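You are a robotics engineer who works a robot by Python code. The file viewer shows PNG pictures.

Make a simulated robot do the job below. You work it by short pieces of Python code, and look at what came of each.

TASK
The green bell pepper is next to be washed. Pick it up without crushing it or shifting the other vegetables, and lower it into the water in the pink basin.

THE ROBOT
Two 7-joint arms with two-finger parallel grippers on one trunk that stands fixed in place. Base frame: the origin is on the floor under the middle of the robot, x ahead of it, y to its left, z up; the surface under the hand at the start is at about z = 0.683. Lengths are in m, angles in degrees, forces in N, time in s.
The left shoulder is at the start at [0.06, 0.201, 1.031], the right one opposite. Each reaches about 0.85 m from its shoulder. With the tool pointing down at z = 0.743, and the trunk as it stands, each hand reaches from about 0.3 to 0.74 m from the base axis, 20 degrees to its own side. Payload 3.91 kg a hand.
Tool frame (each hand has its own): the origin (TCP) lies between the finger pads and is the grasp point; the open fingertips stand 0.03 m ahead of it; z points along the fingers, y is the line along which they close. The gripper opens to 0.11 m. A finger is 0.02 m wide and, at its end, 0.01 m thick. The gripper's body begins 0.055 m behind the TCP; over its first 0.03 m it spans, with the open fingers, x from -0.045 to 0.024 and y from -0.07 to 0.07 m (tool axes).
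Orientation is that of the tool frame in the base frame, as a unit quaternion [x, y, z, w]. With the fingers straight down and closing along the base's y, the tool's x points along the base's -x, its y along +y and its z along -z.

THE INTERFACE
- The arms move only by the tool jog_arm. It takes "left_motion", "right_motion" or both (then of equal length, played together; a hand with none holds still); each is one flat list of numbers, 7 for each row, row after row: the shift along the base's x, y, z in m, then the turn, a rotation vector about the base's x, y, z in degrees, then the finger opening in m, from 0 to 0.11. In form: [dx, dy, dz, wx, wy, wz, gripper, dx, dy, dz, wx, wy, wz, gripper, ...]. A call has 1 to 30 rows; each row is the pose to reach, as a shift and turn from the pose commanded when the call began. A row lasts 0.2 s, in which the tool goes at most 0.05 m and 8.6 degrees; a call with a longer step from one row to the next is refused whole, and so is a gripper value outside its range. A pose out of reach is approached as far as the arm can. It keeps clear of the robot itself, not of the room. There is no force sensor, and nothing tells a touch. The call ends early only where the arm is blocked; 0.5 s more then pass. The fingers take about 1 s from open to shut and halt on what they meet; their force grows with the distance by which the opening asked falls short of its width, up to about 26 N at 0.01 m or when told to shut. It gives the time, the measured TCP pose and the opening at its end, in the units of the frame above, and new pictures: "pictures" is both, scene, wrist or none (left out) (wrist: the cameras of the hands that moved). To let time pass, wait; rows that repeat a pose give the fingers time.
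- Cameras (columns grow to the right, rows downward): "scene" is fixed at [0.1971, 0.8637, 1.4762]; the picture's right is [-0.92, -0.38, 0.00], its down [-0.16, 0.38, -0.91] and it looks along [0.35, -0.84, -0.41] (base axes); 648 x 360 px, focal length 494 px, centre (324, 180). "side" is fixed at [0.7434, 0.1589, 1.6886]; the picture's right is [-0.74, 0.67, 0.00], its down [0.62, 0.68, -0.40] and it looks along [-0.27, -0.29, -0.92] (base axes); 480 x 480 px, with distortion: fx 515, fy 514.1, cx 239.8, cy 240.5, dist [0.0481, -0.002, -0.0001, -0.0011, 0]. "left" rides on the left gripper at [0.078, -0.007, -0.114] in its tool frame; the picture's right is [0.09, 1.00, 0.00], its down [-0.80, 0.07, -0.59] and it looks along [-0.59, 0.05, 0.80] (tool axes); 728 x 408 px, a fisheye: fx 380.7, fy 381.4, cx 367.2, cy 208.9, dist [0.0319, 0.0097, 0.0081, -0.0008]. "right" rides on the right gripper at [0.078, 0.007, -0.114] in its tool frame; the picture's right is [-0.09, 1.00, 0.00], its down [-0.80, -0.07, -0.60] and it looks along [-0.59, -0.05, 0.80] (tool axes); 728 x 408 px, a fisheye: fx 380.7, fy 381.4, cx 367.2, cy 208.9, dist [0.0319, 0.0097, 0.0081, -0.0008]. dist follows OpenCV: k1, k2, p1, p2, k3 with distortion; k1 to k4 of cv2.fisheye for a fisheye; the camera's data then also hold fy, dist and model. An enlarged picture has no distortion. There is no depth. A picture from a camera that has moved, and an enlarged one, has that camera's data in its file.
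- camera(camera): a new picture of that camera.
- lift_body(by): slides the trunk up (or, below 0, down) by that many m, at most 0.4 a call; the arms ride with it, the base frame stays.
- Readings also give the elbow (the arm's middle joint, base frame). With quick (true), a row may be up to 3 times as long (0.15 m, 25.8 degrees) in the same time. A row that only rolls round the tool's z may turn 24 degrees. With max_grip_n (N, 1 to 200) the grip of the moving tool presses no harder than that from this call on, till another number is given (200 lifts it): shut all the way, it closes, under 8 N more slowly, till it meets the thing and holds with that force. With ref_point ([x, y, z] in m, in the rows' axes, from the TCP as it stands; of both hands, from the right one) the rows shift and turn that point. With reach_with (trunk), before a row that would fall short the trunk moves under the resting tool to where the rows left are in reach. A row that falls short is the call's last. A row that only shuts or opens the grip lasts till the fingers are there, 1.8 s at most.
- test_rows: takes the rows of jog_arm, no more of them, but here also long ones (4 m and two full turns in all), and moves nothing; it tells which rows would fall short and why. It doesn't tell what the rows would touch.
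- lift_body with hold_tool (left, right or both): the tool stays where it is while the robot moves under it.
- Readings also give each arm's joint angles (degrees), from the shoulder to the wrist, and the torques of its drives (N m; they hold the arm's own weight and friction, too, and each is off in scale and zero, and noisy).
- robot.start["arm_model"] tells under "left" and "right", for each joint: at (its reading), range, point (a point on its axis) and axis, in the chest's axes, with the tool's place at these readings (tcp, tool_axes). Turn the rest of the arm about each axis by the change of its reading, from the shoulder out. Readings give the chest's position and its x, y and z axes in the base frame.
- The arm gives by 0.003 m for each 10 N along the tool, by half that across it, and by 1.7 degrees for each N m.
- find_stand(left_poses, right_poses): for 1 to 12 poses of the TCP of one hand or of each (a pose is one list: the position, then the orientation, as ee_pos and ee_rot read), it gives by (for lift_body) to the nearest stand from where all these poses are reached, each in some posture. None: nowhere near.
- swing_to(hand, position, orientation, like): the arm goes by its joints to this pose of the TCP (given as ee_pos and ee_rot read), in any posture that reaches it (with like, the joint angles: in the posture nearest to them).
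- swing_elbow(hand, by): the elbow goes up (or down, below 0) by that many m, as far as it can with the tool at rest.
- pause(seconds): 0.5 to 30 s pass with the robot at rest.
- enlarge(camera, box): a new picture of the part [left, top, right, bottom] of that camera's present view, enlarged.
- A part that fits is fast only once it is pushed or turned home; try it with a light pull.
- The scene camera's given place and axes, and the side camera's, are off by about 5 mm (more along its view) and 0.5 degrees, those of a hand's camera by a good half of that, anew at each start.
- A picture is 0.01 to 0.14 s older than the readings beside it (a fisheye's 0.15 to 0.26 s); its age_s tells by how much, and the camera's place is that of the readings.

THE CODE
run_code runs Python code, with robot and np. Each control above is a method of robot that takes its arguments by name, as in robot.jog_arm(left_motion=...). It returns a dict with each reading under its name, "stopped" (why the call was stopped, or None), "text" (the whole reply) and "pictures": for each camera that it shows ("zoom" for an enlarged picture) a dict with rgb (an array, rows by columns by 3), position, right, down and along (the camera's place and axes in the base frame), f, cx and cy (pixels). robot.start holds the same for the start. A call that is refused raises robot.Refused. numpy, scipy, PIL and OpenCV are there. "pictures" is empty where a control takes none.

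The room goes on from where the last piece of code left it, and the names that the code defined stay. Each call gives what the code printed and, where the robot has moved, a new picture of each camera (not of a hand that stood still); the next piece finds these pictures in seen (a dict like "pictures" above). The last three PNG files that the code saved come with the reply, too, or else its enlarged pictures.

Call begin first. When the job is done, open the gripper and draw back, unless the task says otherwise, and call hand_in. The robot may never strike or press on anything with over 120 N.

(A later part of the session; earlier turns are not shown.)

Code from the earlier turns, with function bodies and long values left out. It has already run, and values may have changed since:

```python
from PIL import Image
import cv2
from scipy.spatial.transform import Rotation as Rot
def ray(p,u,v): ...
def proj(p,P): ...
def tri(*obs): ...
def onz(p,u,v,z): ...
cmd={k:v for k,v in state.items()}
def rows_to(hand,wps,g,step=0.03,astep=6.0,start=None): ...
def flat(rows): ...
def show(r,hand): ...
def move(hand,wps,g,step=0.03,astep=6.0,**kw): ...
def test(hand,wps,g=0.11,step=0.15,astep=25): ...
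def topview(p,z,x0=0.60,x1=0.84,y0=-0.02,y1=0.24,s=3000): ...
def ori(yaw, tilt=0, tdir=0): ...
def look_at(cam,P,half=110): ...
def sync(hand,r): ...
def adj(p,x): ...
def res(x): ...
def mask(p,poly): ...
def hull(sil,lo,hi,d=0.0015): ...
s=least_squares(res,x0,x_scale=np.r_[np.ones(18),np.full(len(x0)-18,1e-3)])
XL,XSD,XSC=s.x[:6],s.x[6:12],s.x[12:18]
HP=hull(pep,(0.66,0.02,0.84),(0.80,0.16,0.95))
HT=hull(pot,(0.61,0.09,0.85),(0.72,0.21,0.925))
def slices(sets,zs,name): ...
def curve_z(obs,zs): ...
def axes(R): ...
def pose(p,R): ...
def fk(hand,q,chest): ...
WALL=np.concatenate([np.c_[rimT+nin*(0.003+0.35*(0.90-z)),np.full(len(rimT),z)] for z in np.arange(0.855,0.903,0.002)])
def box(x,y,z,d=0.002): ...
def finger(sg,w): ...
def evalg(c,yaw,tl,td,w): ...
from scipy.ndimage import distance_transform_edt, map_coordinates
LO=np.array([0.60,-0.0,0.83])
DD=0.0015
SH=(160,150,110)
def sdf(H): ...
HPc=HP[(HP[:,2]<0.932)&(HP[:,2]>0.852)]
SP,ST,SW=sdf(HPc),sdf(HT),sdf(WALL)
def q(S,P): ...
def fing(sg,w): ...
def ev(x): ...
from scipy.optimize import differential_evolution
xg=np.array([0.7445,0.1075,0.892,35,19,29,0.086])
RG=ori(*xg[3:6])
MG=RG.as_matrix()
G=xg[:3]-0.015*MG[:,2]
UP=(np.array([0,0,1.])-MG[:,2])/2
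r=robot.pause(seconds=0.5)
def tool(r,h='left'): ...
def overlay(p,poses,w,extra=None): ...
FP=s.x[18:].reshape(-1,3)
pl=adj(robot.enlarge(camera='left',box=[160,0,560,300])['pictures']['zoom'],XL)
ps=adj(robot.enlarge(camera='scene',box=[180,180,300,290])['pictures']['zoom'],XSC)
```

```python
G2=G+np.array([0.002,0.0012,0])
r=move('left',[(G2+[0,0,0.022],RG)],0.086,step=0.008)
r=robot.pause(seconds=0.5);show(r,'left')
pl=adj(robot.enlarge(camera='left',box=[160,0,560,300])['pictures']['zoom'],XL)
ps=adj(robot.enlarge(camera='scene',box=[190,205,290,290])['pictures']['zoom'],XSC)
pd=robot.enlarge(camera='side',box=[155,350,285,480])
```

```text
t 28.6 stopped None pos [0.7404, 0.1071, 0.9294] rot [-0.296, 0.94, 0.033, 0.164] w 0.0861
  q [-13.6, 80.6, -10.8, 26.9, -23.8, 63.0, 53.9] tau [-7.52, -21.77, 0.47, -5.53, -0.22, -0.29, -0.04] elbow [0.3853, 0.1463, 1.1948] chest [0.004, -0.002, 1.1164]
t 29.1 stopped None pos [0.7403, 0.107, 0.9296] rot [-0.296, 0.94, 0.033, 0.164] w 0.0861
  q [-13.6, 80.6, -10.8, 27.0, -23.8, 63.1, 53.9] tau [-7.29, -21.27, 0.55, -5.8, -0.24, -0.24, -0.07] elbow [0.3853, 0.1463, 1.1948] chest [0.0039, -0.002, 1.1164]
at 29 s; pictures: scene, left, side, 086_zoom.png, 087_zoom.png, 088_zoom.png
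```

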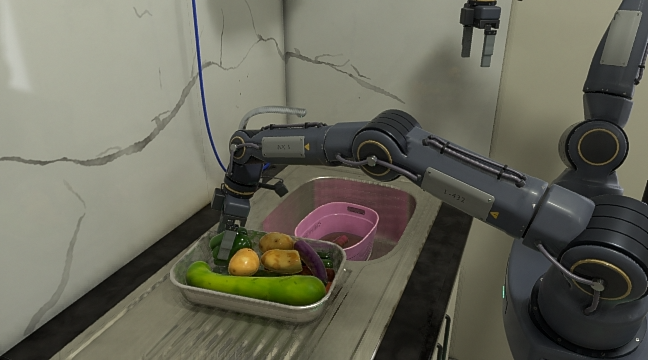

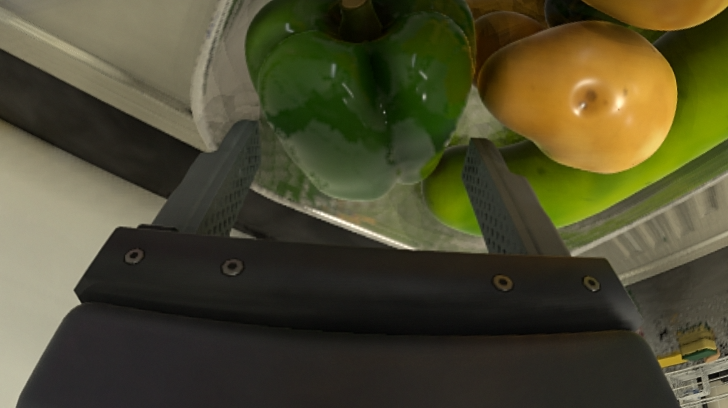

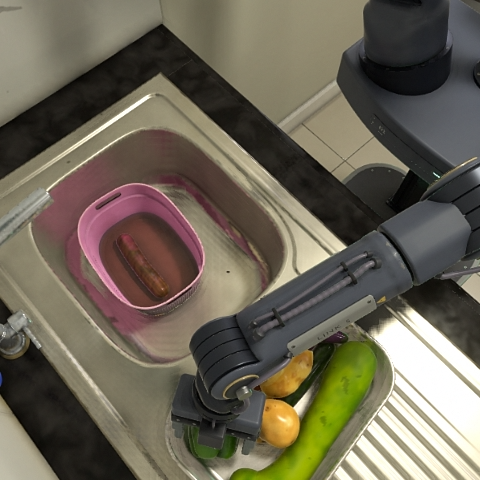

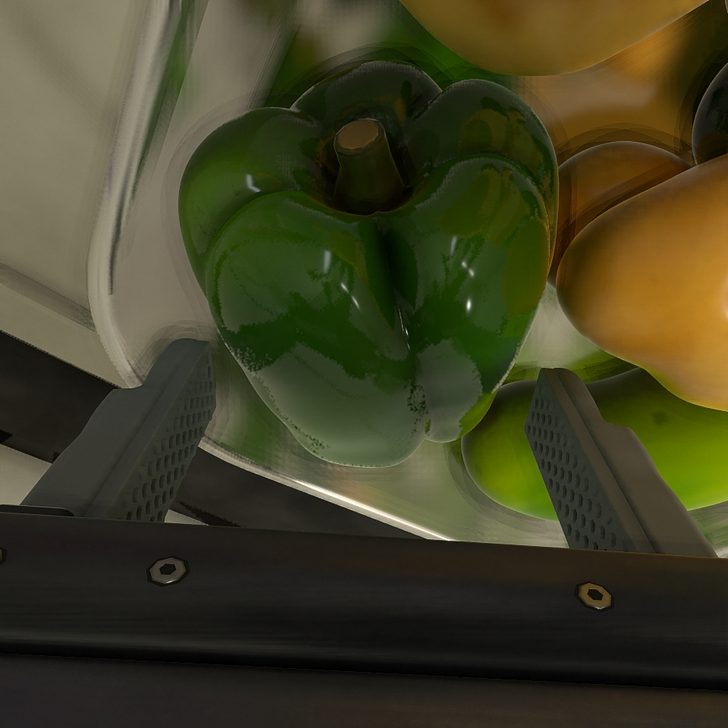

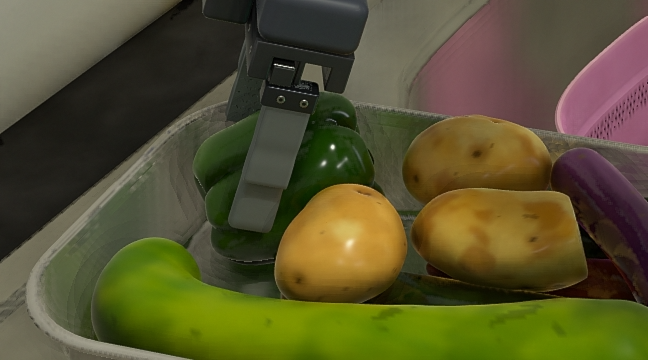

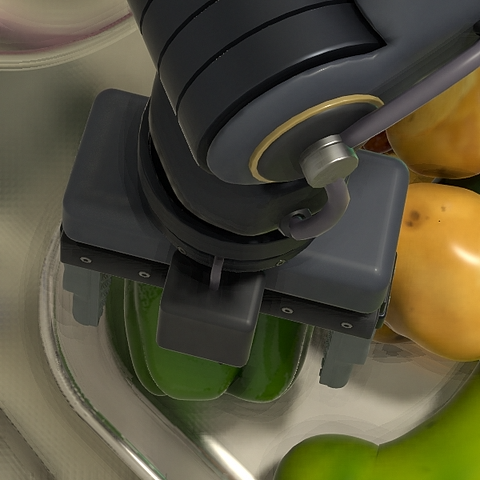

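```python
r=move('left',[(G2+[0.0005,-0.0005,-0.002],RG)],0.086,step=0.005)
r=robot.pause(seconds=0.5);show(r,'left')
pl=adj(robot.enlarge(camera='left',box=[160,0,560,300])['pictures']['zoom'],XL)
ps=adj(robot.enlarge(camera='scene',box=[190,205,290,290])['pictures']['zoom'],XSC)
pd=robot.enlarge(camera='side',box=[155,350,285,480])
```

```text
t 30.4 stopped None pos [0.7424, 0.1064, 0.9084] rot [-0.297, 0.939, 0.03, 0.169] w 0.0853
  q [-12.8, 82.7, -11.0, 26.5, -23.8, 60.8, 54.3] tau [-6.34, -17.1, 1.2, -3.73, 0.12, -0.49, -0.14] elbow [0.3899, 0.1469, 1.1842] chest [0.0012, -0.0008, 1.1165]
t 30.9 stopped None pos [0.7425, 0.1064, 0.9081] rot [-0.297, 0.939, 0.03, 0.169] w 0.0855
  q [-12.8, 82.6, -11.0, 26.6, -23.8, 60.7, 54.3] tau [-6.77, -17.14, 1.19, -3.98, 0.1, -0.43, -0.11] elbow [0.3899, 0.1469, 1.1842] chest [0.0012, -0.0008, 1.1164]
at 31 s; pictures: scene, left, side, 092_zoom.png, 093_zoom.png, 094_zoom.png
```

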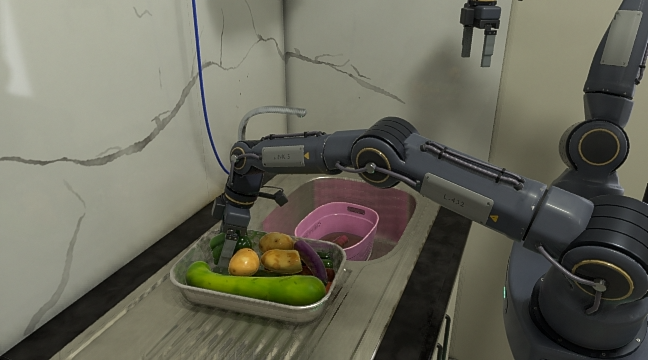

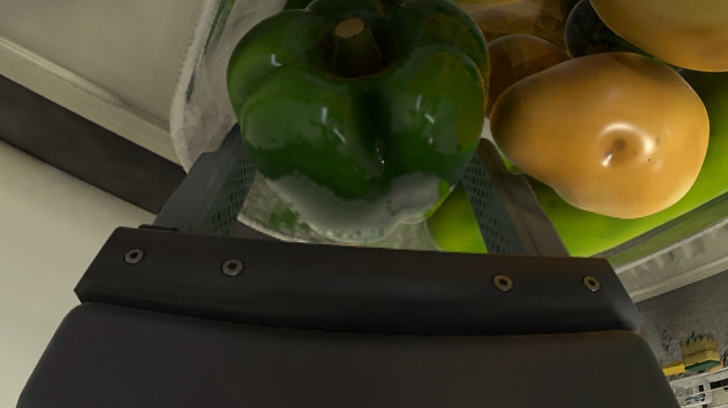

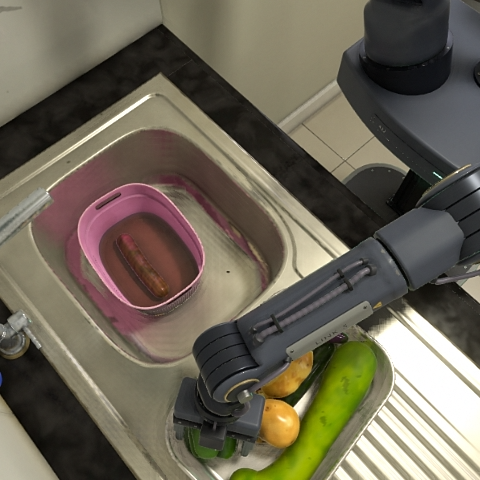

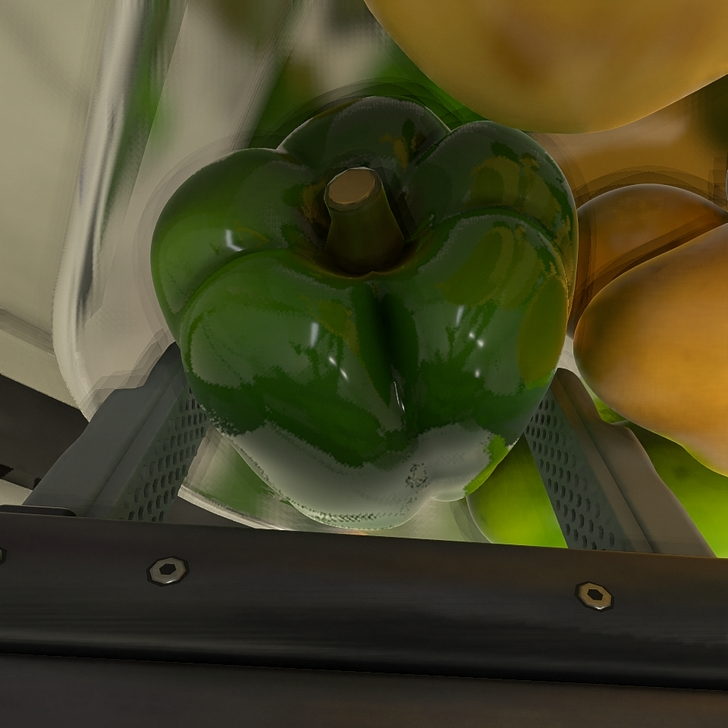

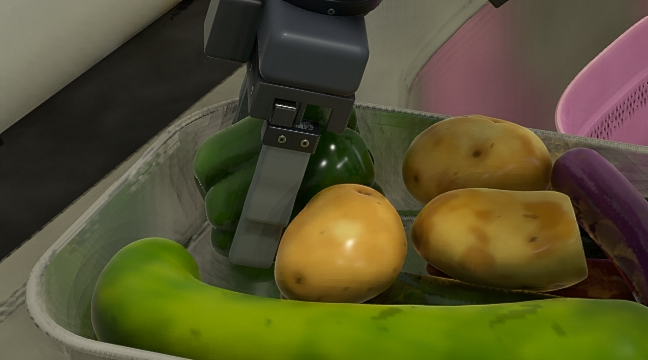

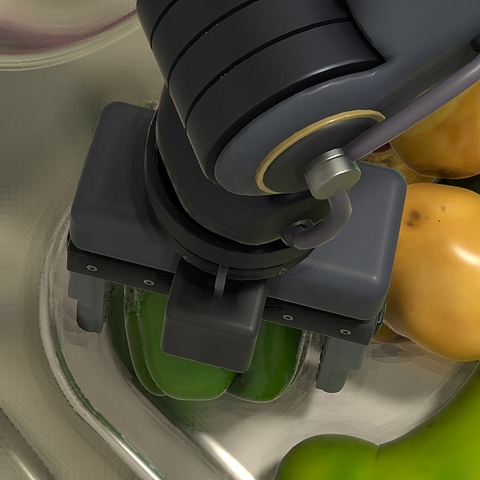

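```python
r=move('left',[(G2+[-0.0003,0.0003,0.000],RG)],0.080,step=0.005,max_grip_n=7)
r=robot.pause(seconds=0.8);show(r,'left')
pd=robot.enlarge(camera='side',box=[155,350,285,480])
```

```text
t 31.7 stopped None pos [0.7414, 0.1073, 0.9062] rot [-0.296, 0.941, 0.033, 0.163] w 0.0822
  q [-12.8, 82.7, -11.0, 26.5, -23.8, 61.3, 54.2] tau [-7.76, -20.81, 0.29, -5.93, -0.26, -0.16, -0.06] elbow [0.383, 0.1483, 1.1821] chest [0.0021, -0.0013, 1.1157]
t 32.5 stopped None pos [0.7411, 0.1073, 0.9067] rot [-0.297, 0.94, 0.036, 0.163] w 0.0821
  q [-12.8, 83.0, -11.0, 26.0, -23.8, 61.9, 54.1] tau [-7.53, -20.77, 0.71, -6.03, -0.15, -0.29, -0.05] elbow [0.3867, 0.1444, 1.1831] chest [0.002, -0.0012, 1.1158]
at 32 s; pictures: scene, left, side, 098_zoom.png
```

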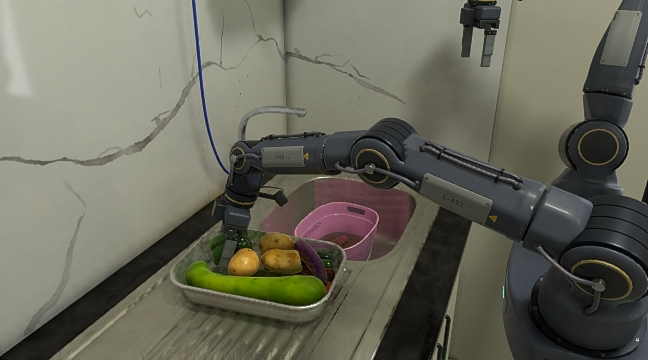

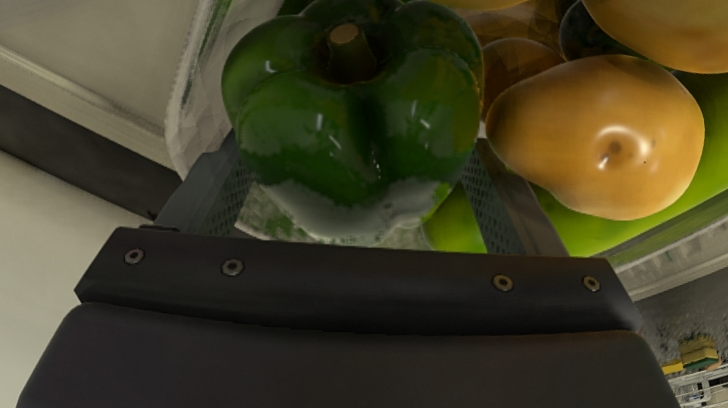

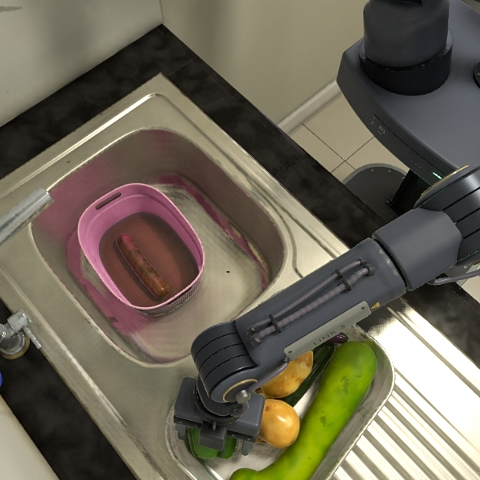

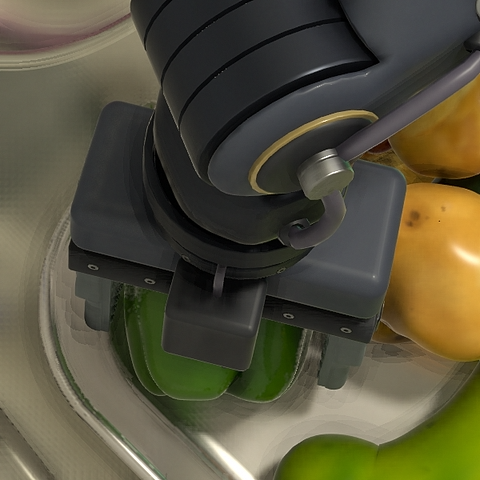

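```python
r=robot.jog_arm(left_motion=[0,0,0,0,0,0,0.0]*3,max_grip_n=7);show(r,'left')
r=robot.pause(seconds=1.0);show(r,'left')
pl=adj(robot.enlarge(camera='left',box=[160,0,560,300])['pictures']['zoom'],XL)
pd=robot.enlarge(camera='side',box=[155,350,285,480])
```

```text
t 33.8 stopped None pos [0.7412, 0.1074, 0.9062] rot [-0.297, 0.94, 0.034, 0.165] w 0.0743
  q [-12.9, 82.6, -11.1, 26.8, -23.9, 61.1, 54.4] tau [-7.07, -21.36, 0.94, -6.04, -0.1, -0.22, -0.07] elbow [0.3876, 0.1483, 1.1819] chest [0.0021, -0.0013, 1.1158]
t 34.8 stopped None pos [0.7411, 0.1073, 0.9062] rot [-0.297, 0.94, 0.034, 0.164] w 0.0741
  q [-12.9, 82.6, -11.1, 26.8, -23.8, 61.2, 54.4] tau [-7.75, -21.39, 0.79, -5.87, -0.13, -0.2, -0.07] elbow [0.3876, 0.1483, 1.1819] chest [0.0021, -0.0012, 1.1158]
at 35 s; pictures: scene, left, side, 102_zoom.png, 103_zoom.png
```

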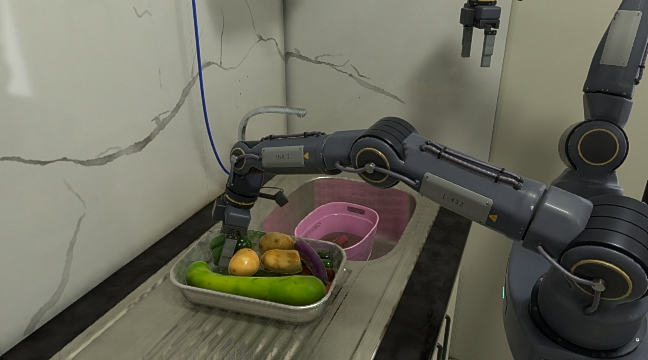

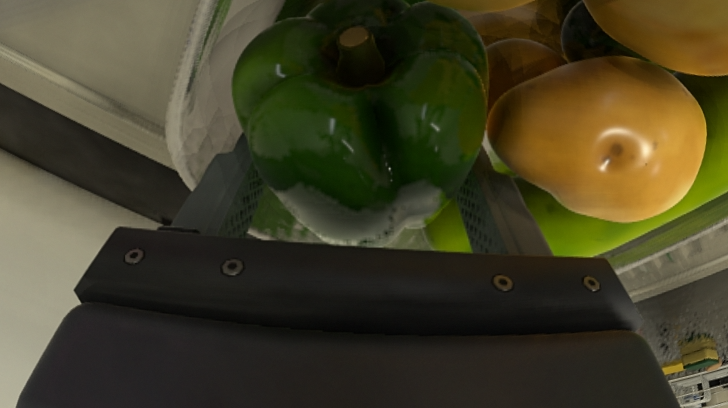

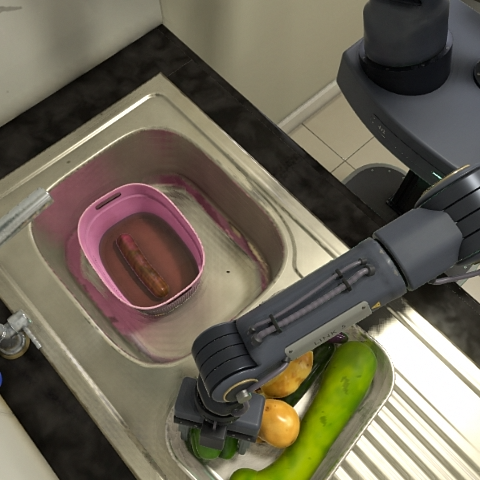

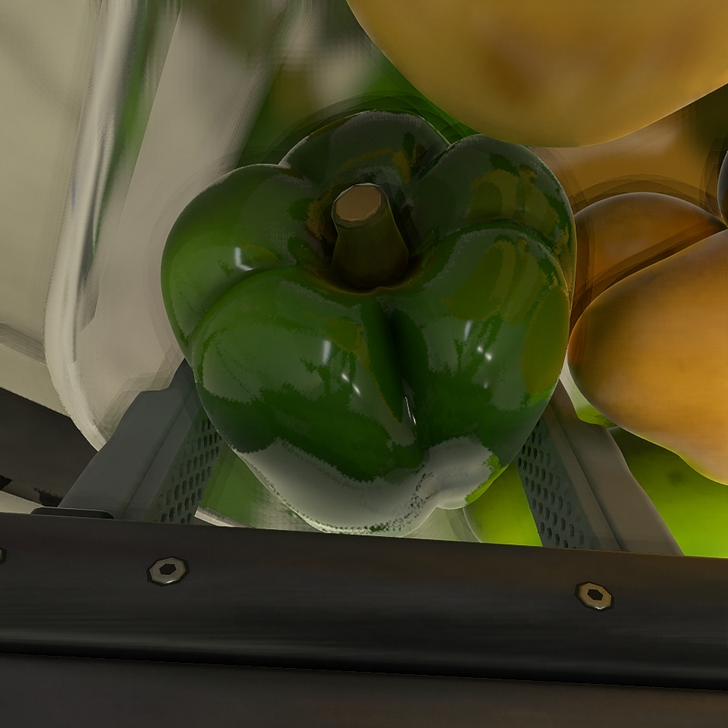

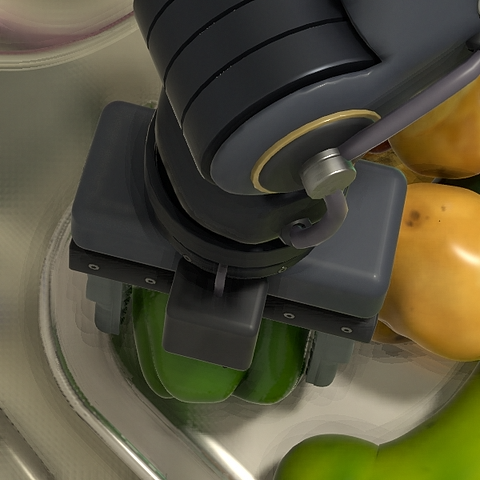

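```python
TG=tool(r);plG=pl
p0=cmd['left'][0].copy()
r=move('left',[(p0+[0.002,-0.002,0.006],RG),(p0+[0.004,-0.004,0.025],RG)],0.0,step=0.003)
r=robot.pause(seconds=0.8);show(r,'left')
pl=adj(robot.enlarge(camera='left',box=[160,0,560,300])['pictures']['zoom'],XL)
ps=adj(robot.enlarge(camera='scene',box=[190,205,290,290])['pictures']['zoom'],XSC)
```

```text
t 37.4 stopped None pos [0.7445, 0.1032, 0.9308] rot [-0.297, 0.94, 0.034, 0.164] w 0.0724
  q [-13.5, 82.5, -10.8, 22.6, -23.4, 65.5, 53.0] tau [-8.01, -22.48, 0.81, -6.13, -0.1, -0.46, -0.01] elbow [0.3855, 0.1423, 1.1847] chest [0.0021, -0.0012, 1.1158]
t 38.2 stopped None pos [0.7445, 0.1033, 0.9307] rot [-0.297, 0.94, 0.034, 0.164] w 0.0724
  q [-13.4, 82.5, -10.8, 22.6, -23.4, 65.5, 53.0] tau [-8.1, -22.19, 0.71, -6.44, -0.13, -0.41, -0.01] elbow [0.3855, 0.1423, 1.1847] chest [0.0021, -0.0012, 1.1158]
at 38 s; pictures: scene, left, side, 107_zoom.png, 108_zoom.png
```

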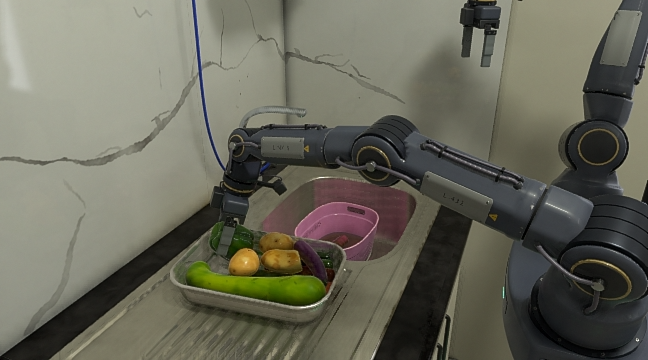

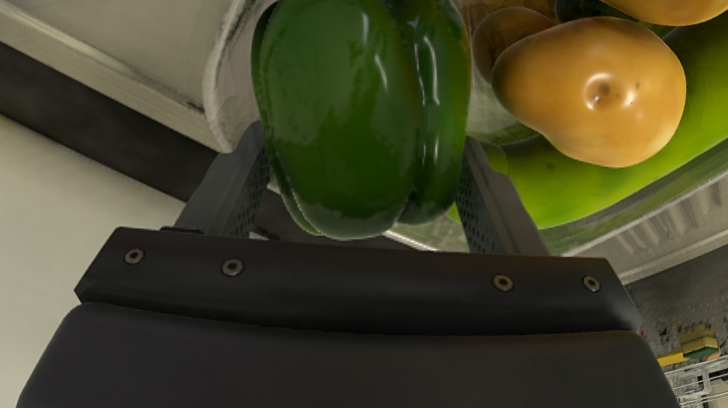

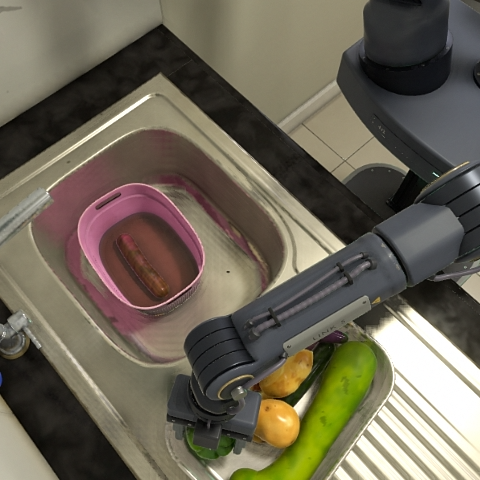

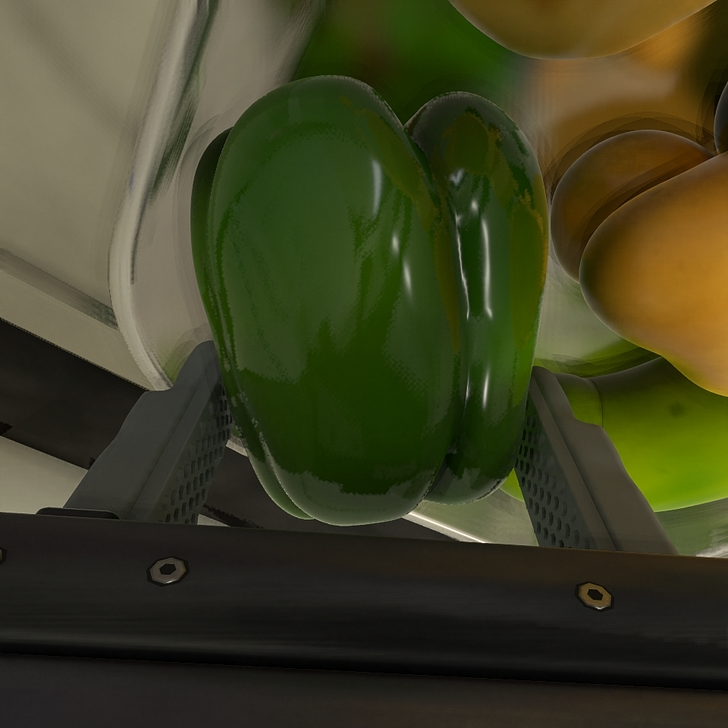

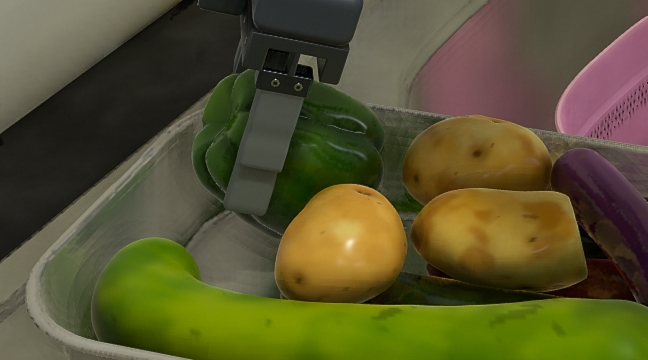

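```python
r=move('left',[(p0+[0.001,-0.006,0.045],RG)],0.0,step=0.003,max_grip_n=9)
r=robot.pause(seconds=1.0);show(r,'left')
pl=adj(robot.enlarge(camera='left',box=[160,0,560,300])['pictures']['zoom'],XL)
ps=adj(robot.enlarge(camera='scene',box=[190,195,290,280])['pictures']['zoom'],XSC)
```

```text
t 40.9 stopped None pos [0.7428, 0.0995, 0.9524] rot [-0.296, 0.94, 0.036, 0.163] w 0.0578
  q [-14.4, 80.6, -10.8, 23.3, -23.3, 67.2, 53.0] tau [-7.35, -21.63, 0.73, -5.93, -0.14, -0.16, -0.08] elbow [0.3824, 0.1396, 1.1967] chest [0.0021, -0.0012, 1.1158]
t 41.9 stopped None pos [0.7424, 0.1008, 0.9509] rot [-0.296, 0.941, 0.032, 0.163] w 0.0576
  q [-14.3, 80.0, -10.7, 24.4, -23.2, 66.4, 53.1] tau [-7.61, -21.65, 0.46, -6.14, -0.24, -0.21, -0.06] elbow [0.3818, 0.1421, 1.1988] chest [0.0022, -0.0013, 1.1158]
at 42 s; pictures: scene, left, side, 112_zoom.png, 113_zoom.png
```

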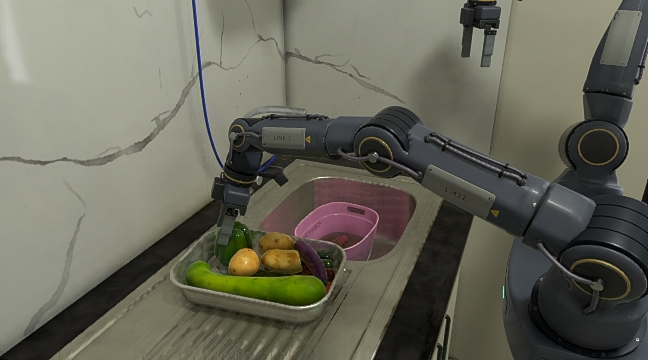

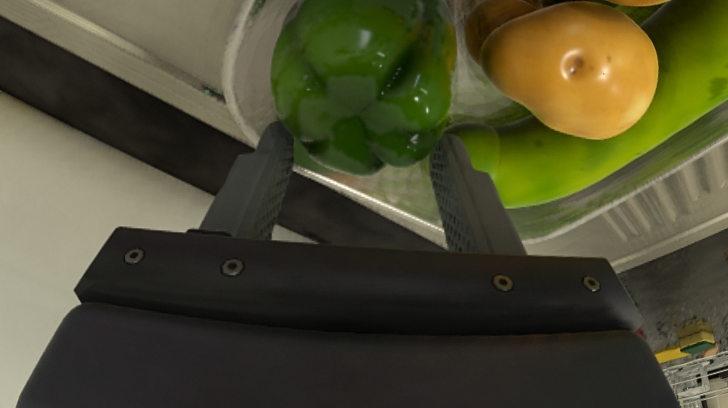

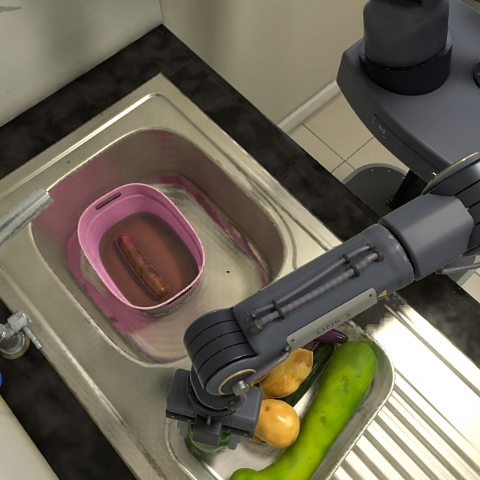

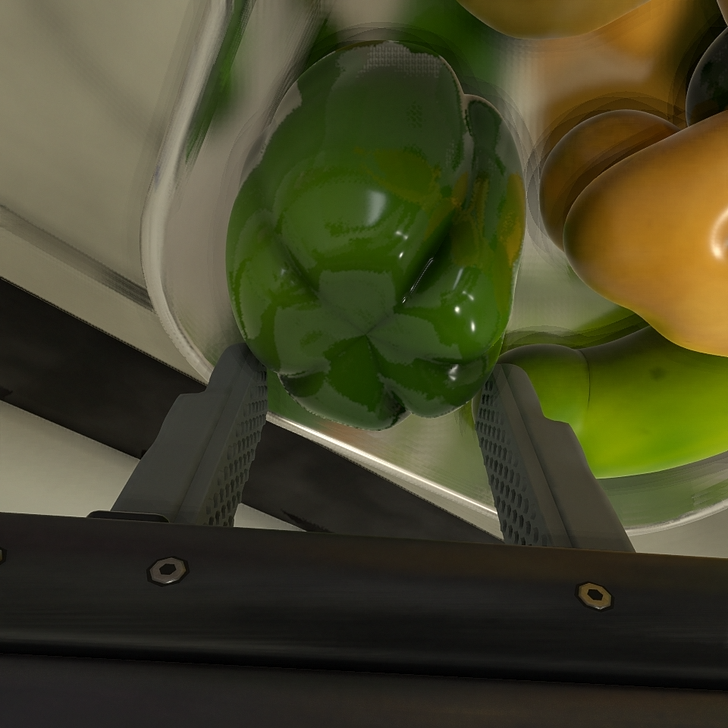

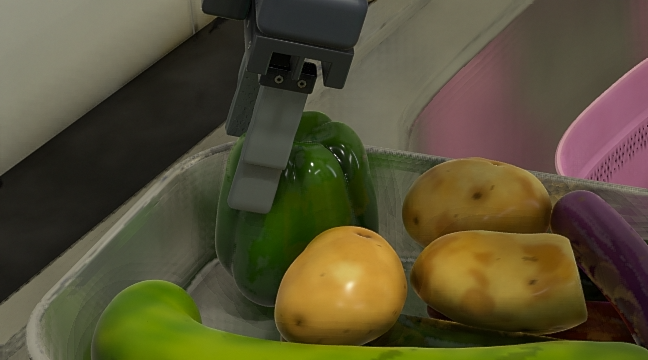

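```python
pd=adj(robot.enlarge(camera='side',box=[155,370,265,480])['pictures']['zoom'],XSD)
ps2=adj(robot.enlarge(camera='scene',box=[195,210,275,280])['pictures']['zoom'],XSC)
pr=robot.camera(camera='right')['pictures']['right'];print(proj(pr,[0.73,0.1,0.9]))
print('tip',tri((pl,365,337),(ps,312,135)))
for z in (0.92,0.93,0.94): print(z,onz(pl,365,337,z),proj(ps,onz(pl,365,337,z)))
for z in (0.865,0.875,0.885): print(z,onz(pl,385,40,z),onz(pl,527,190,z),onz(pl,227,250,z))
g,M=tool(r);print(g+M@[0,0.029,0.03],g+M@[0,-0.029,0.03])
```

```text
[[501.85635236 323.04311222]]
tip (array([0.7231, 0.0838, 0.9358]), [0.0019, 0.0019])
0.92 [0.7372 0.0922 0.92  ] [[278.99175114 161.91091018]]
0.93 [0.7298 0.0874 0.93  ] [[295.00847032 143.33616018]]
0.94 [0.7223 0.0826 0.94  ] [[311.27822788 124.70312793]]
0.865 [0.7013 0.0649 0.865 ] [0.7026 0.1196 0.865 ] [0.7797 0.0618 0.865 ]
0.875 [0.6985 0.0633 0.875 ] [0.6997 0.1148 0.875 ] [0.7722 0.0604 0.875 ]
0.885 [0.6956 0.0617 0.885 ] [0.6968 0.1099 0.885 ] [0.7646 0.059  0.885 ]
[0.73458244 0.12936078 0.92150328] [0.76747497 0.08163593 0.9236056 ]
at 42 s; pictures: 115_zoom.png, 116_zoom.png
```

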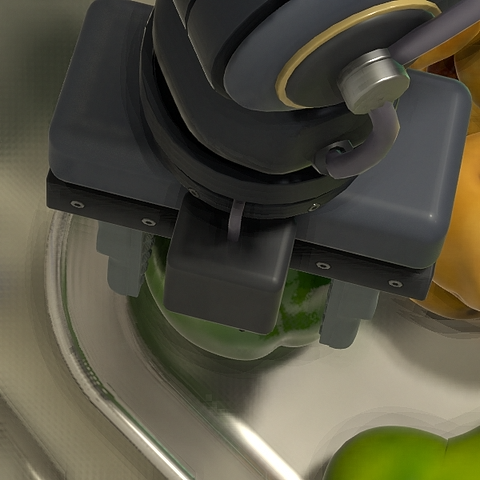

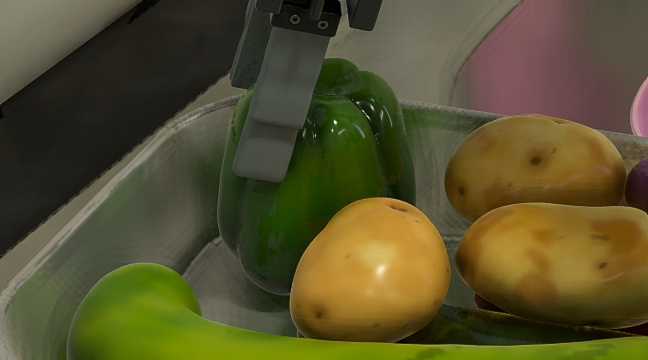

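```python
rows=[]
for w in (0.061,0.065,0.069,0.074,0.080,0.086): rows+= [0,0,0,0,0,0,w]
r=robot.jog_arm(left_motion=rows);show(r,'left')
r=robot.pause(seconds=1.5);show(r,'left')
pl=adj(robot.enlarge(camera='left',box=[160,0,560,300])['pictures']['zoom'],XL)
ps2=adj(robot.enlarge(camera='scene',box=[195,210,275,280])['pictures']['zoom'],XSC)
```

```text
t 43.4 stopped None pos [0.742, 0.1005, 0.951] rot [-0.296, 0.94, 0.034, 0.165] w 0.0862
  q [-14.5, 80.0, -11.0, 24.6, -23.4, 66.3, 53.3] tau [-7.78, -21.7, 0.34, -5.69, -0.27, -0.31, -0.01] elbow [0.3822, 0.1435, 1.2001] chest [0.002, -0.0013, 1.1158]
t 44.9 stopped None pos [0.7421, 0.1004, 0.9512] rot [-0.296, 0.94, 0.034, 0.165] w 0.0862
  q [-14.6, 80.0, -11.0, 24.6, -23.4, 66.3, 53.3] tau [-7.36, -21.25, 0.57, -5.81, -0.22, -0.22, -0.08] elbow [0.3822, 0.1435, 1.2001] chest [0.002, -0.0013, 1.1158]
at 45 s; pictures: scene, left, side, 120_zoom.png, 121_zoom.png
```

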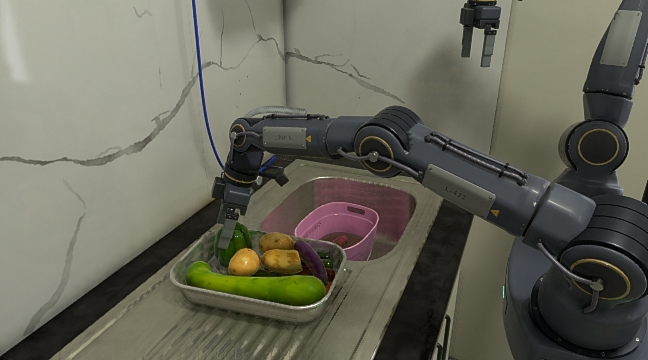

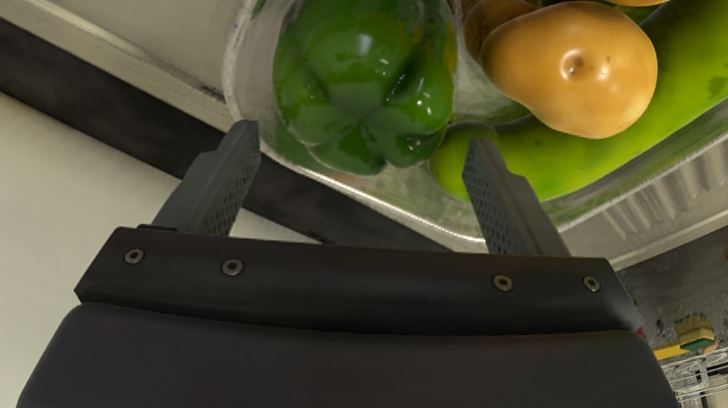

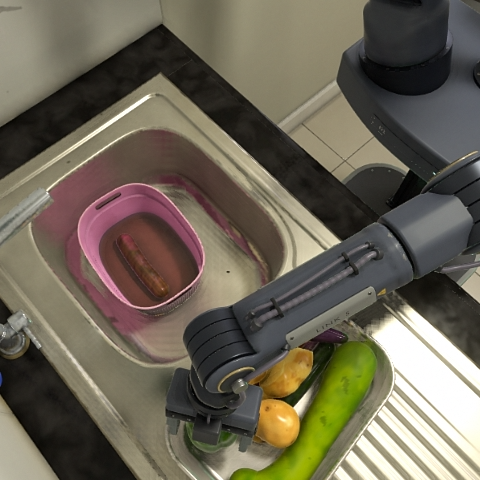

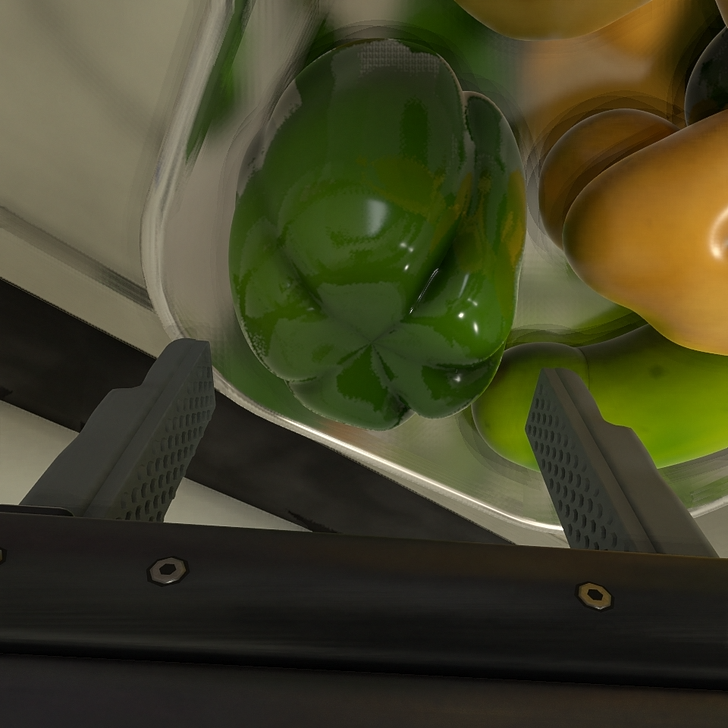

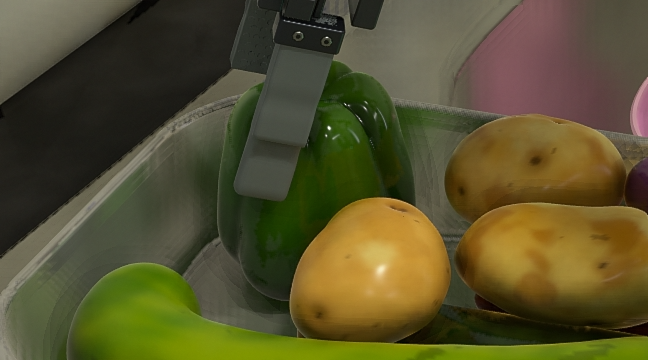

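```python
E0=pl
def zoomP(cam,P,half,X):
    return adj(look_at(cam,P,half)[1],X)
PC=[0.725,0.095,0.90]
r=move('left',[(p0+[0.001,-0.006,0.085],RG),([0.69,0.075,1.05],ori(43,8,0))],0.10,step=0.015);robot.pause(seconds=0.5)
E1=zoomP('left',PC,90,XL)
wp=[([0.66,0.17,1.05],ori(-25,0,0))];test('left',wp)
r=move('left',wp,0.11);robot.pause(seconds=0.5)
E2=zoomP('left',PC,90,XL)
wp=[([0.62,0.08,1.06],ori(0,0,0))];test('left',wp)
r=move('left',wp,0.11);robot.pause(seconds=0.5)
E3=zoomP('left',PC,90,XL)
ED=adj(robot.enlarge(camera='side',box=[160,365,275,480])['pictures']['zoom'],XSD)
ES=adj(robot.enlarge(camera='scene',box=[195,210,275,280])['pictures']['zoom'],XSC)
Image.fromarray(np.hstack([E1['rgb'],E2['rgb']])).save('e1.png')
Image.fromarray(E3['rgb']).save('e2.png')
im=np.zeros((480,480+648,3),np.uint8);im[:,:480]=ED['rgb'];im[:360,480:]=ES['rgb'];Image.fromarray(im).save('e3.png')
```

```text
t 47.2 stopped None pos [0.6891, 0.0757, 1.0505] rot [-0.367, 0.927, -0.025, 0.07] w 0.1003
  q [-17.3, 66.7, -6.5, 32.1, -16.1, 78.3, 59.4] tau [-6.89, -19.06, 1.3, -5.81, 0.02, -0.06, -0.09] elbow [0.3579, 0.16, 1.2747] chest [0.0019, -0.0012, 1.1158]
every row is in reach
t 50.4 stopped None pos [0.6589, 0.1703, 1.0513] rot [0.217, 0.976, -0.001, 0.003] w 0.11
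  q [-6.2, 59.9, 3.1, 39.0, -22.5, 84.1, -14.4] tau [-6.79, -19.46, 1.98, -5.18, -0.04, -0.07, -0.02] elbow [0.3513, 0.2301, 1.2867] chest [0.0019, -0.0009, 1.1158]
every row is in reach
t 52.3 stopped None pos [0.6194, 0.0808, 1.0609] rot [0.0, 1.0, 0.0, 0.003] w 0.11
  q [-16.1, 55.9, 0.9, 50.7, -20.3, 79.5, 21.3] tau [-6.08, -18.35, 1.98, -5.24, 0.05, -0.02, -0.05] elbow [0.3319, 0.1923, 1.3204] chest [0.0014, -0.0011, 1.117]
at 53 s; pictures: scene, left, side, e1.png, e2.png, e3.png
```

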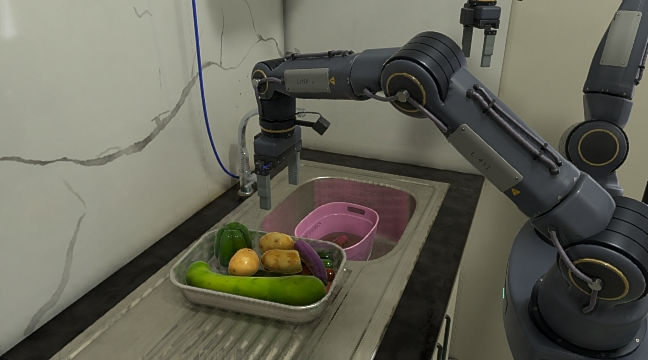

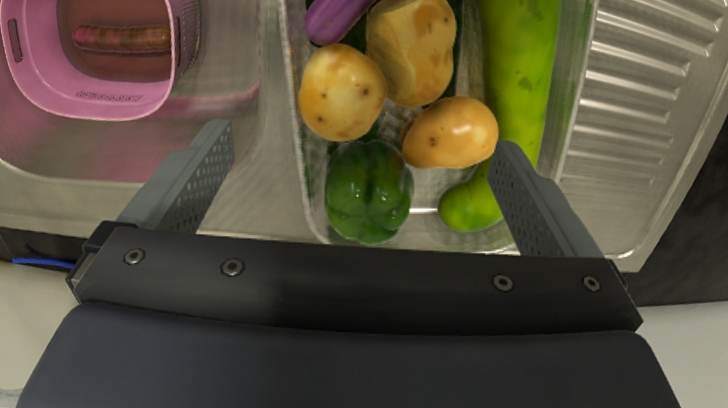

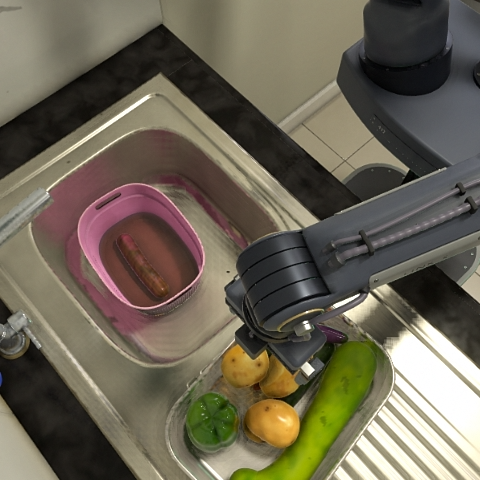

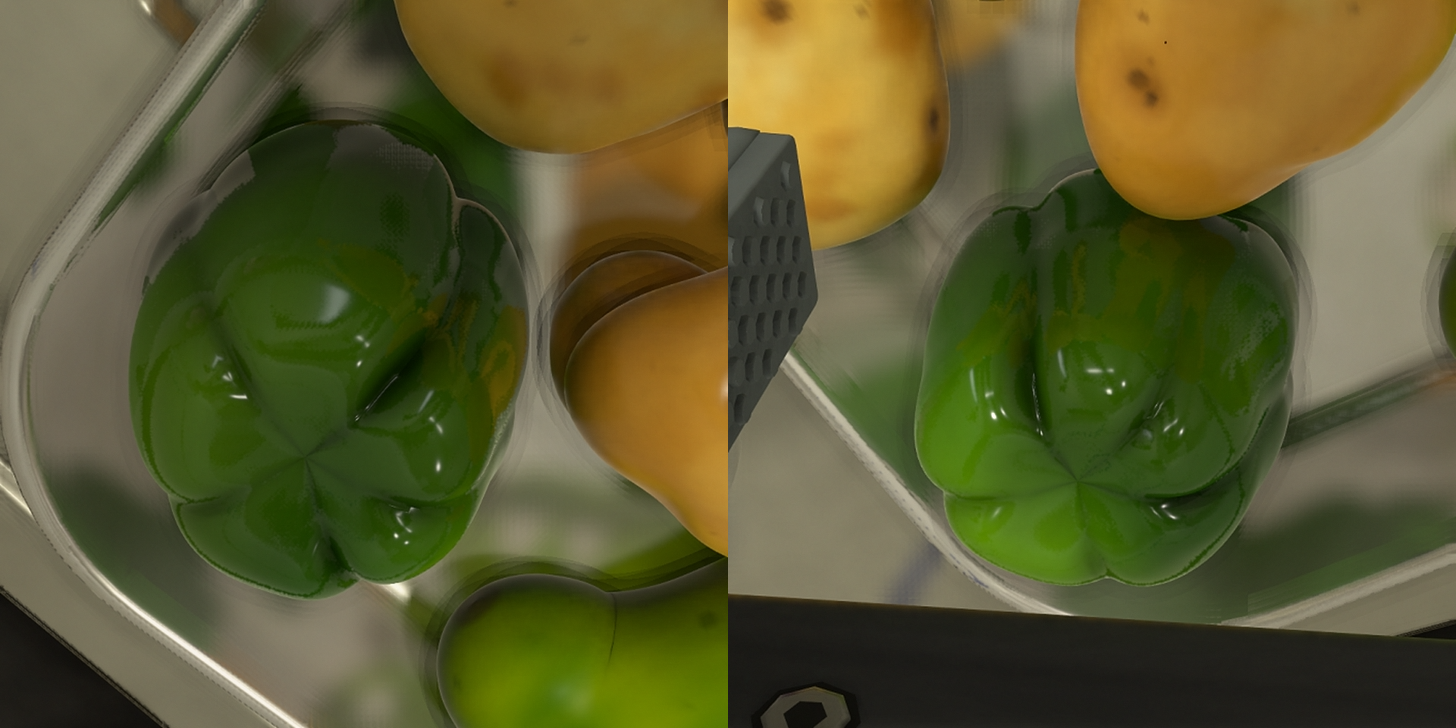

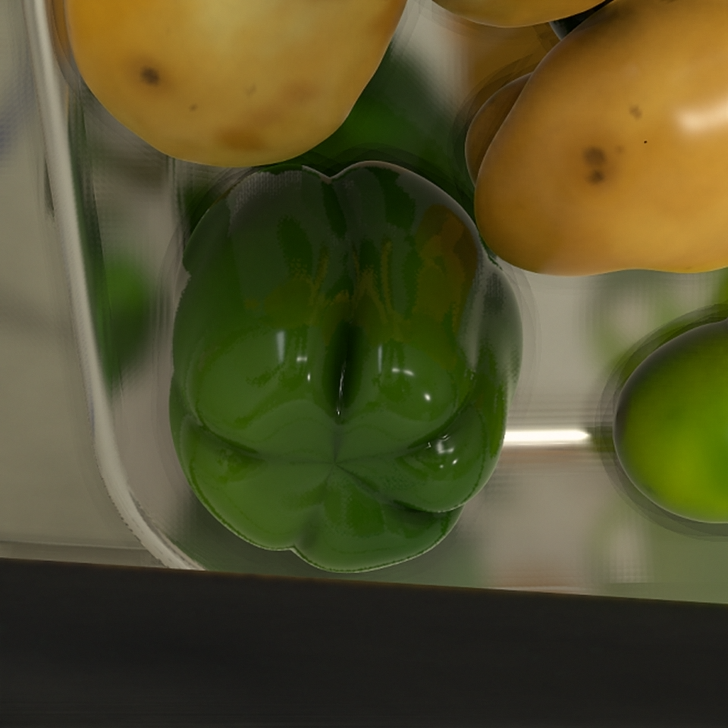

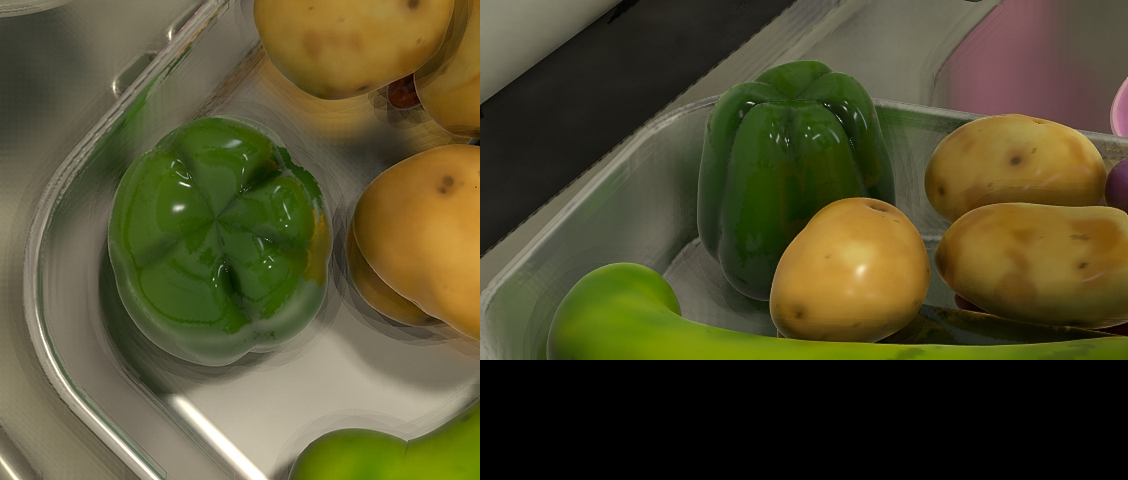

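```python
print('tip',tri((E0,373,346),(E1,306,457),(E2,350,483),(E3,336,463),(ED,217,219)))
print('potato dot',tri((E2,437,42),(E3,646,142)),FP[0])
pep2=[(E0,[(230,260),(238,200),(268,130),(300,80),(340,47),(385,38),(430,50),(462,90),(490,105),(515,140),(526,200),(522,270),(510,335),(490,385),(460,413),(430,419),(412,412),(390,429),(345,425),(310,410),(290,382),(260,355),(238,315)]),
(E1,[(129,380),(135,320),(150,265),(175,215),(200,192),(235,160),(285,130),(335,120),(390,130),(435,158),(458,198),(490,213),(518,258),(529,320),(524,385),(500,455),(475,510),(450,555),(410,580),(360,582),(320,598),(270,591),(210,563),(182,535),(168,493),(142,455)]),
(E2,[(187,430),(195,370),(205,300),(230,245),(265,212),(305,210),(335,180),(372,169),(440,175),(500,212),(545,240),(565,280),(566,330),(560,420),(540,470),(510,535),(470,572),(420,585),(380,576),(330,583),(270,570),(230,535),(215,490),(195,470)]),
(E3,[(169,410),(173,340),(183,265),(200,220),(245,173),(300,167),(330,180),(365,161),(410,170),(460,205),(490,255),(515,295),(522,345),(508,410),(500,460),(465,505),(450,535),(400,565),(350,572),(315,565),(295,549),(245,538),(200,500),(178,455)]),
(ED,[(108,235),(115,195),(135,162),(170,132),(205,116),(245,124),(280,148),(308,170),(328,210),(333,245),(325,285),(308,325),(285,347),(250,353),(220,366),(180,357),(140,325),(118,290)]),
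(ES,[(217,210),(220,160),(230,115),(248,88),(275,80),(295,64),(325,60),(350,70),(375,78),(395,105),(408,150),(415,195),(412,240),(380,285),(330,305),(285,300),(255,288),(238,260),(222,240)])]
HP2=hull(pep2,(0.66,0.02,0.852),(0.80,0.16,0.96));print(HP2.min(0),HP2.max(0),HP2.mean(0))
slices([(HP2,(0,150,0)),(HT,(240,160,40)),(WALL,(90,90,90))],[0.861,0.873,0.885,0.897,0.912,0.927],'h.png')
for z in np.arange(0.856,0.95,0.006):
    k=abs(HP2[:,2]-z)<0.00076
    if k.any():
        H=HP2[k][:,:2];print(round(z,3),H.mean(0).round(4),[round(float(np.ptp(H@[-np.sin(a),np.cos(a)])),3) for a in np.radians([-30,-15,0,15,30,45,60,75,90])])
```

```text
tip (array([0.7297, 0.0904, 0.9291]), [0.0009, 0.0005, 0.0014, 0.0004, 0.0007])
potato dot (array([0.6575, 0.142 , 0.9208]), [0.0002, 0.0002]) [0.65725941 0.14214385 0.91911303]
[0.693 0.053 0.852] [0.7725 0.134  0.957 ] [0.73135528 0.0915908  0.89250703]
0.856 [0.7345 0.09  ] [0.074, 0.076, 0.077, 0.08, 0.079, 0.077, 0.077, 0.077, 0.075]
0.862 [0.7334 0.091 ] [0.078, 0.08, 0.08, 0.082, 0.081, 0.081, 0.079, 0.079, 0.078]
0.868 [0.7324 0.0918] [0.081, 0.081, 0.081, 0.083, 0.082, 0.082, 0.081, 0.081, 0.079]
0.874 [0.7322 0.092 ] [0.083, 0.082, 0.081, 0.083, 0.082, 0.082, 0.08, 0.08, 0.079]
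0.88 [0.7322 0.0923] [0.083, 0.083, 0.081, 0.083, 0.082, 0.08, 0.08, 0.079, 0.078]
0.886 [0.7322 0.0923] [0.082, 0.082, 0.08, 0.082, 0.081, 0.08, 0.079, 0.079, 0.078]
0.892 [0.7323 0.0923] [0.082, 0.081, 0.08, 0.081, 0.079, 0.077, 0.077, 0.078, 0.078]
0.898 [0.7323 0.0922] [0.08, 0.08, 0.077, 0.079, 0.077, 0.075, 0.077, 0.078, 0.076]
0.904 [0.7322 0.0919] [0.078, 0.079, 0.075, 0.077, 0.076, 0.073, 0.076, 0.077, 0.076]
0.91 [0.7318 0.0918] [0.075, 0.076, 0.074, 0.075, 0.073, 0.071, 0.074, 0.075, 0.076]
0.916 [0.7309 0.0914] [0.072, 0.072, 0.071, 0.071, 0.07, 0.068, 0.071, 0.073, 0.073]
0.922 [0.7296 0.0913] [0.068, 0.067, 0.066, 0.068, 0.066, 0.065, 0.067, 0.068, 0.067]
0.928 [0.7276 0.0909] [0.061, 0.062, 0.062, 0.062, 0.061, 0.059, 0.062, 0.064, 0.063]
0.934 [0.7246 0.0905] [0.051, 0.05, 0.051, 0.053, 0.055, 0.055, 0.057, 0.057, 0.057]
0.94 [0.7207 0.092 ] [0.039, 0.038, 0.039, 0.041, 0.043, 0.045, 0.049, 0.049, 0.048]
0.946 [0.7167 0.094 ] [0.028, 0.025, 0.026, 0.027, 0.029, 0.033, 0.038, 0.04, 0.039]
at 53 s; pictures: h.png
```

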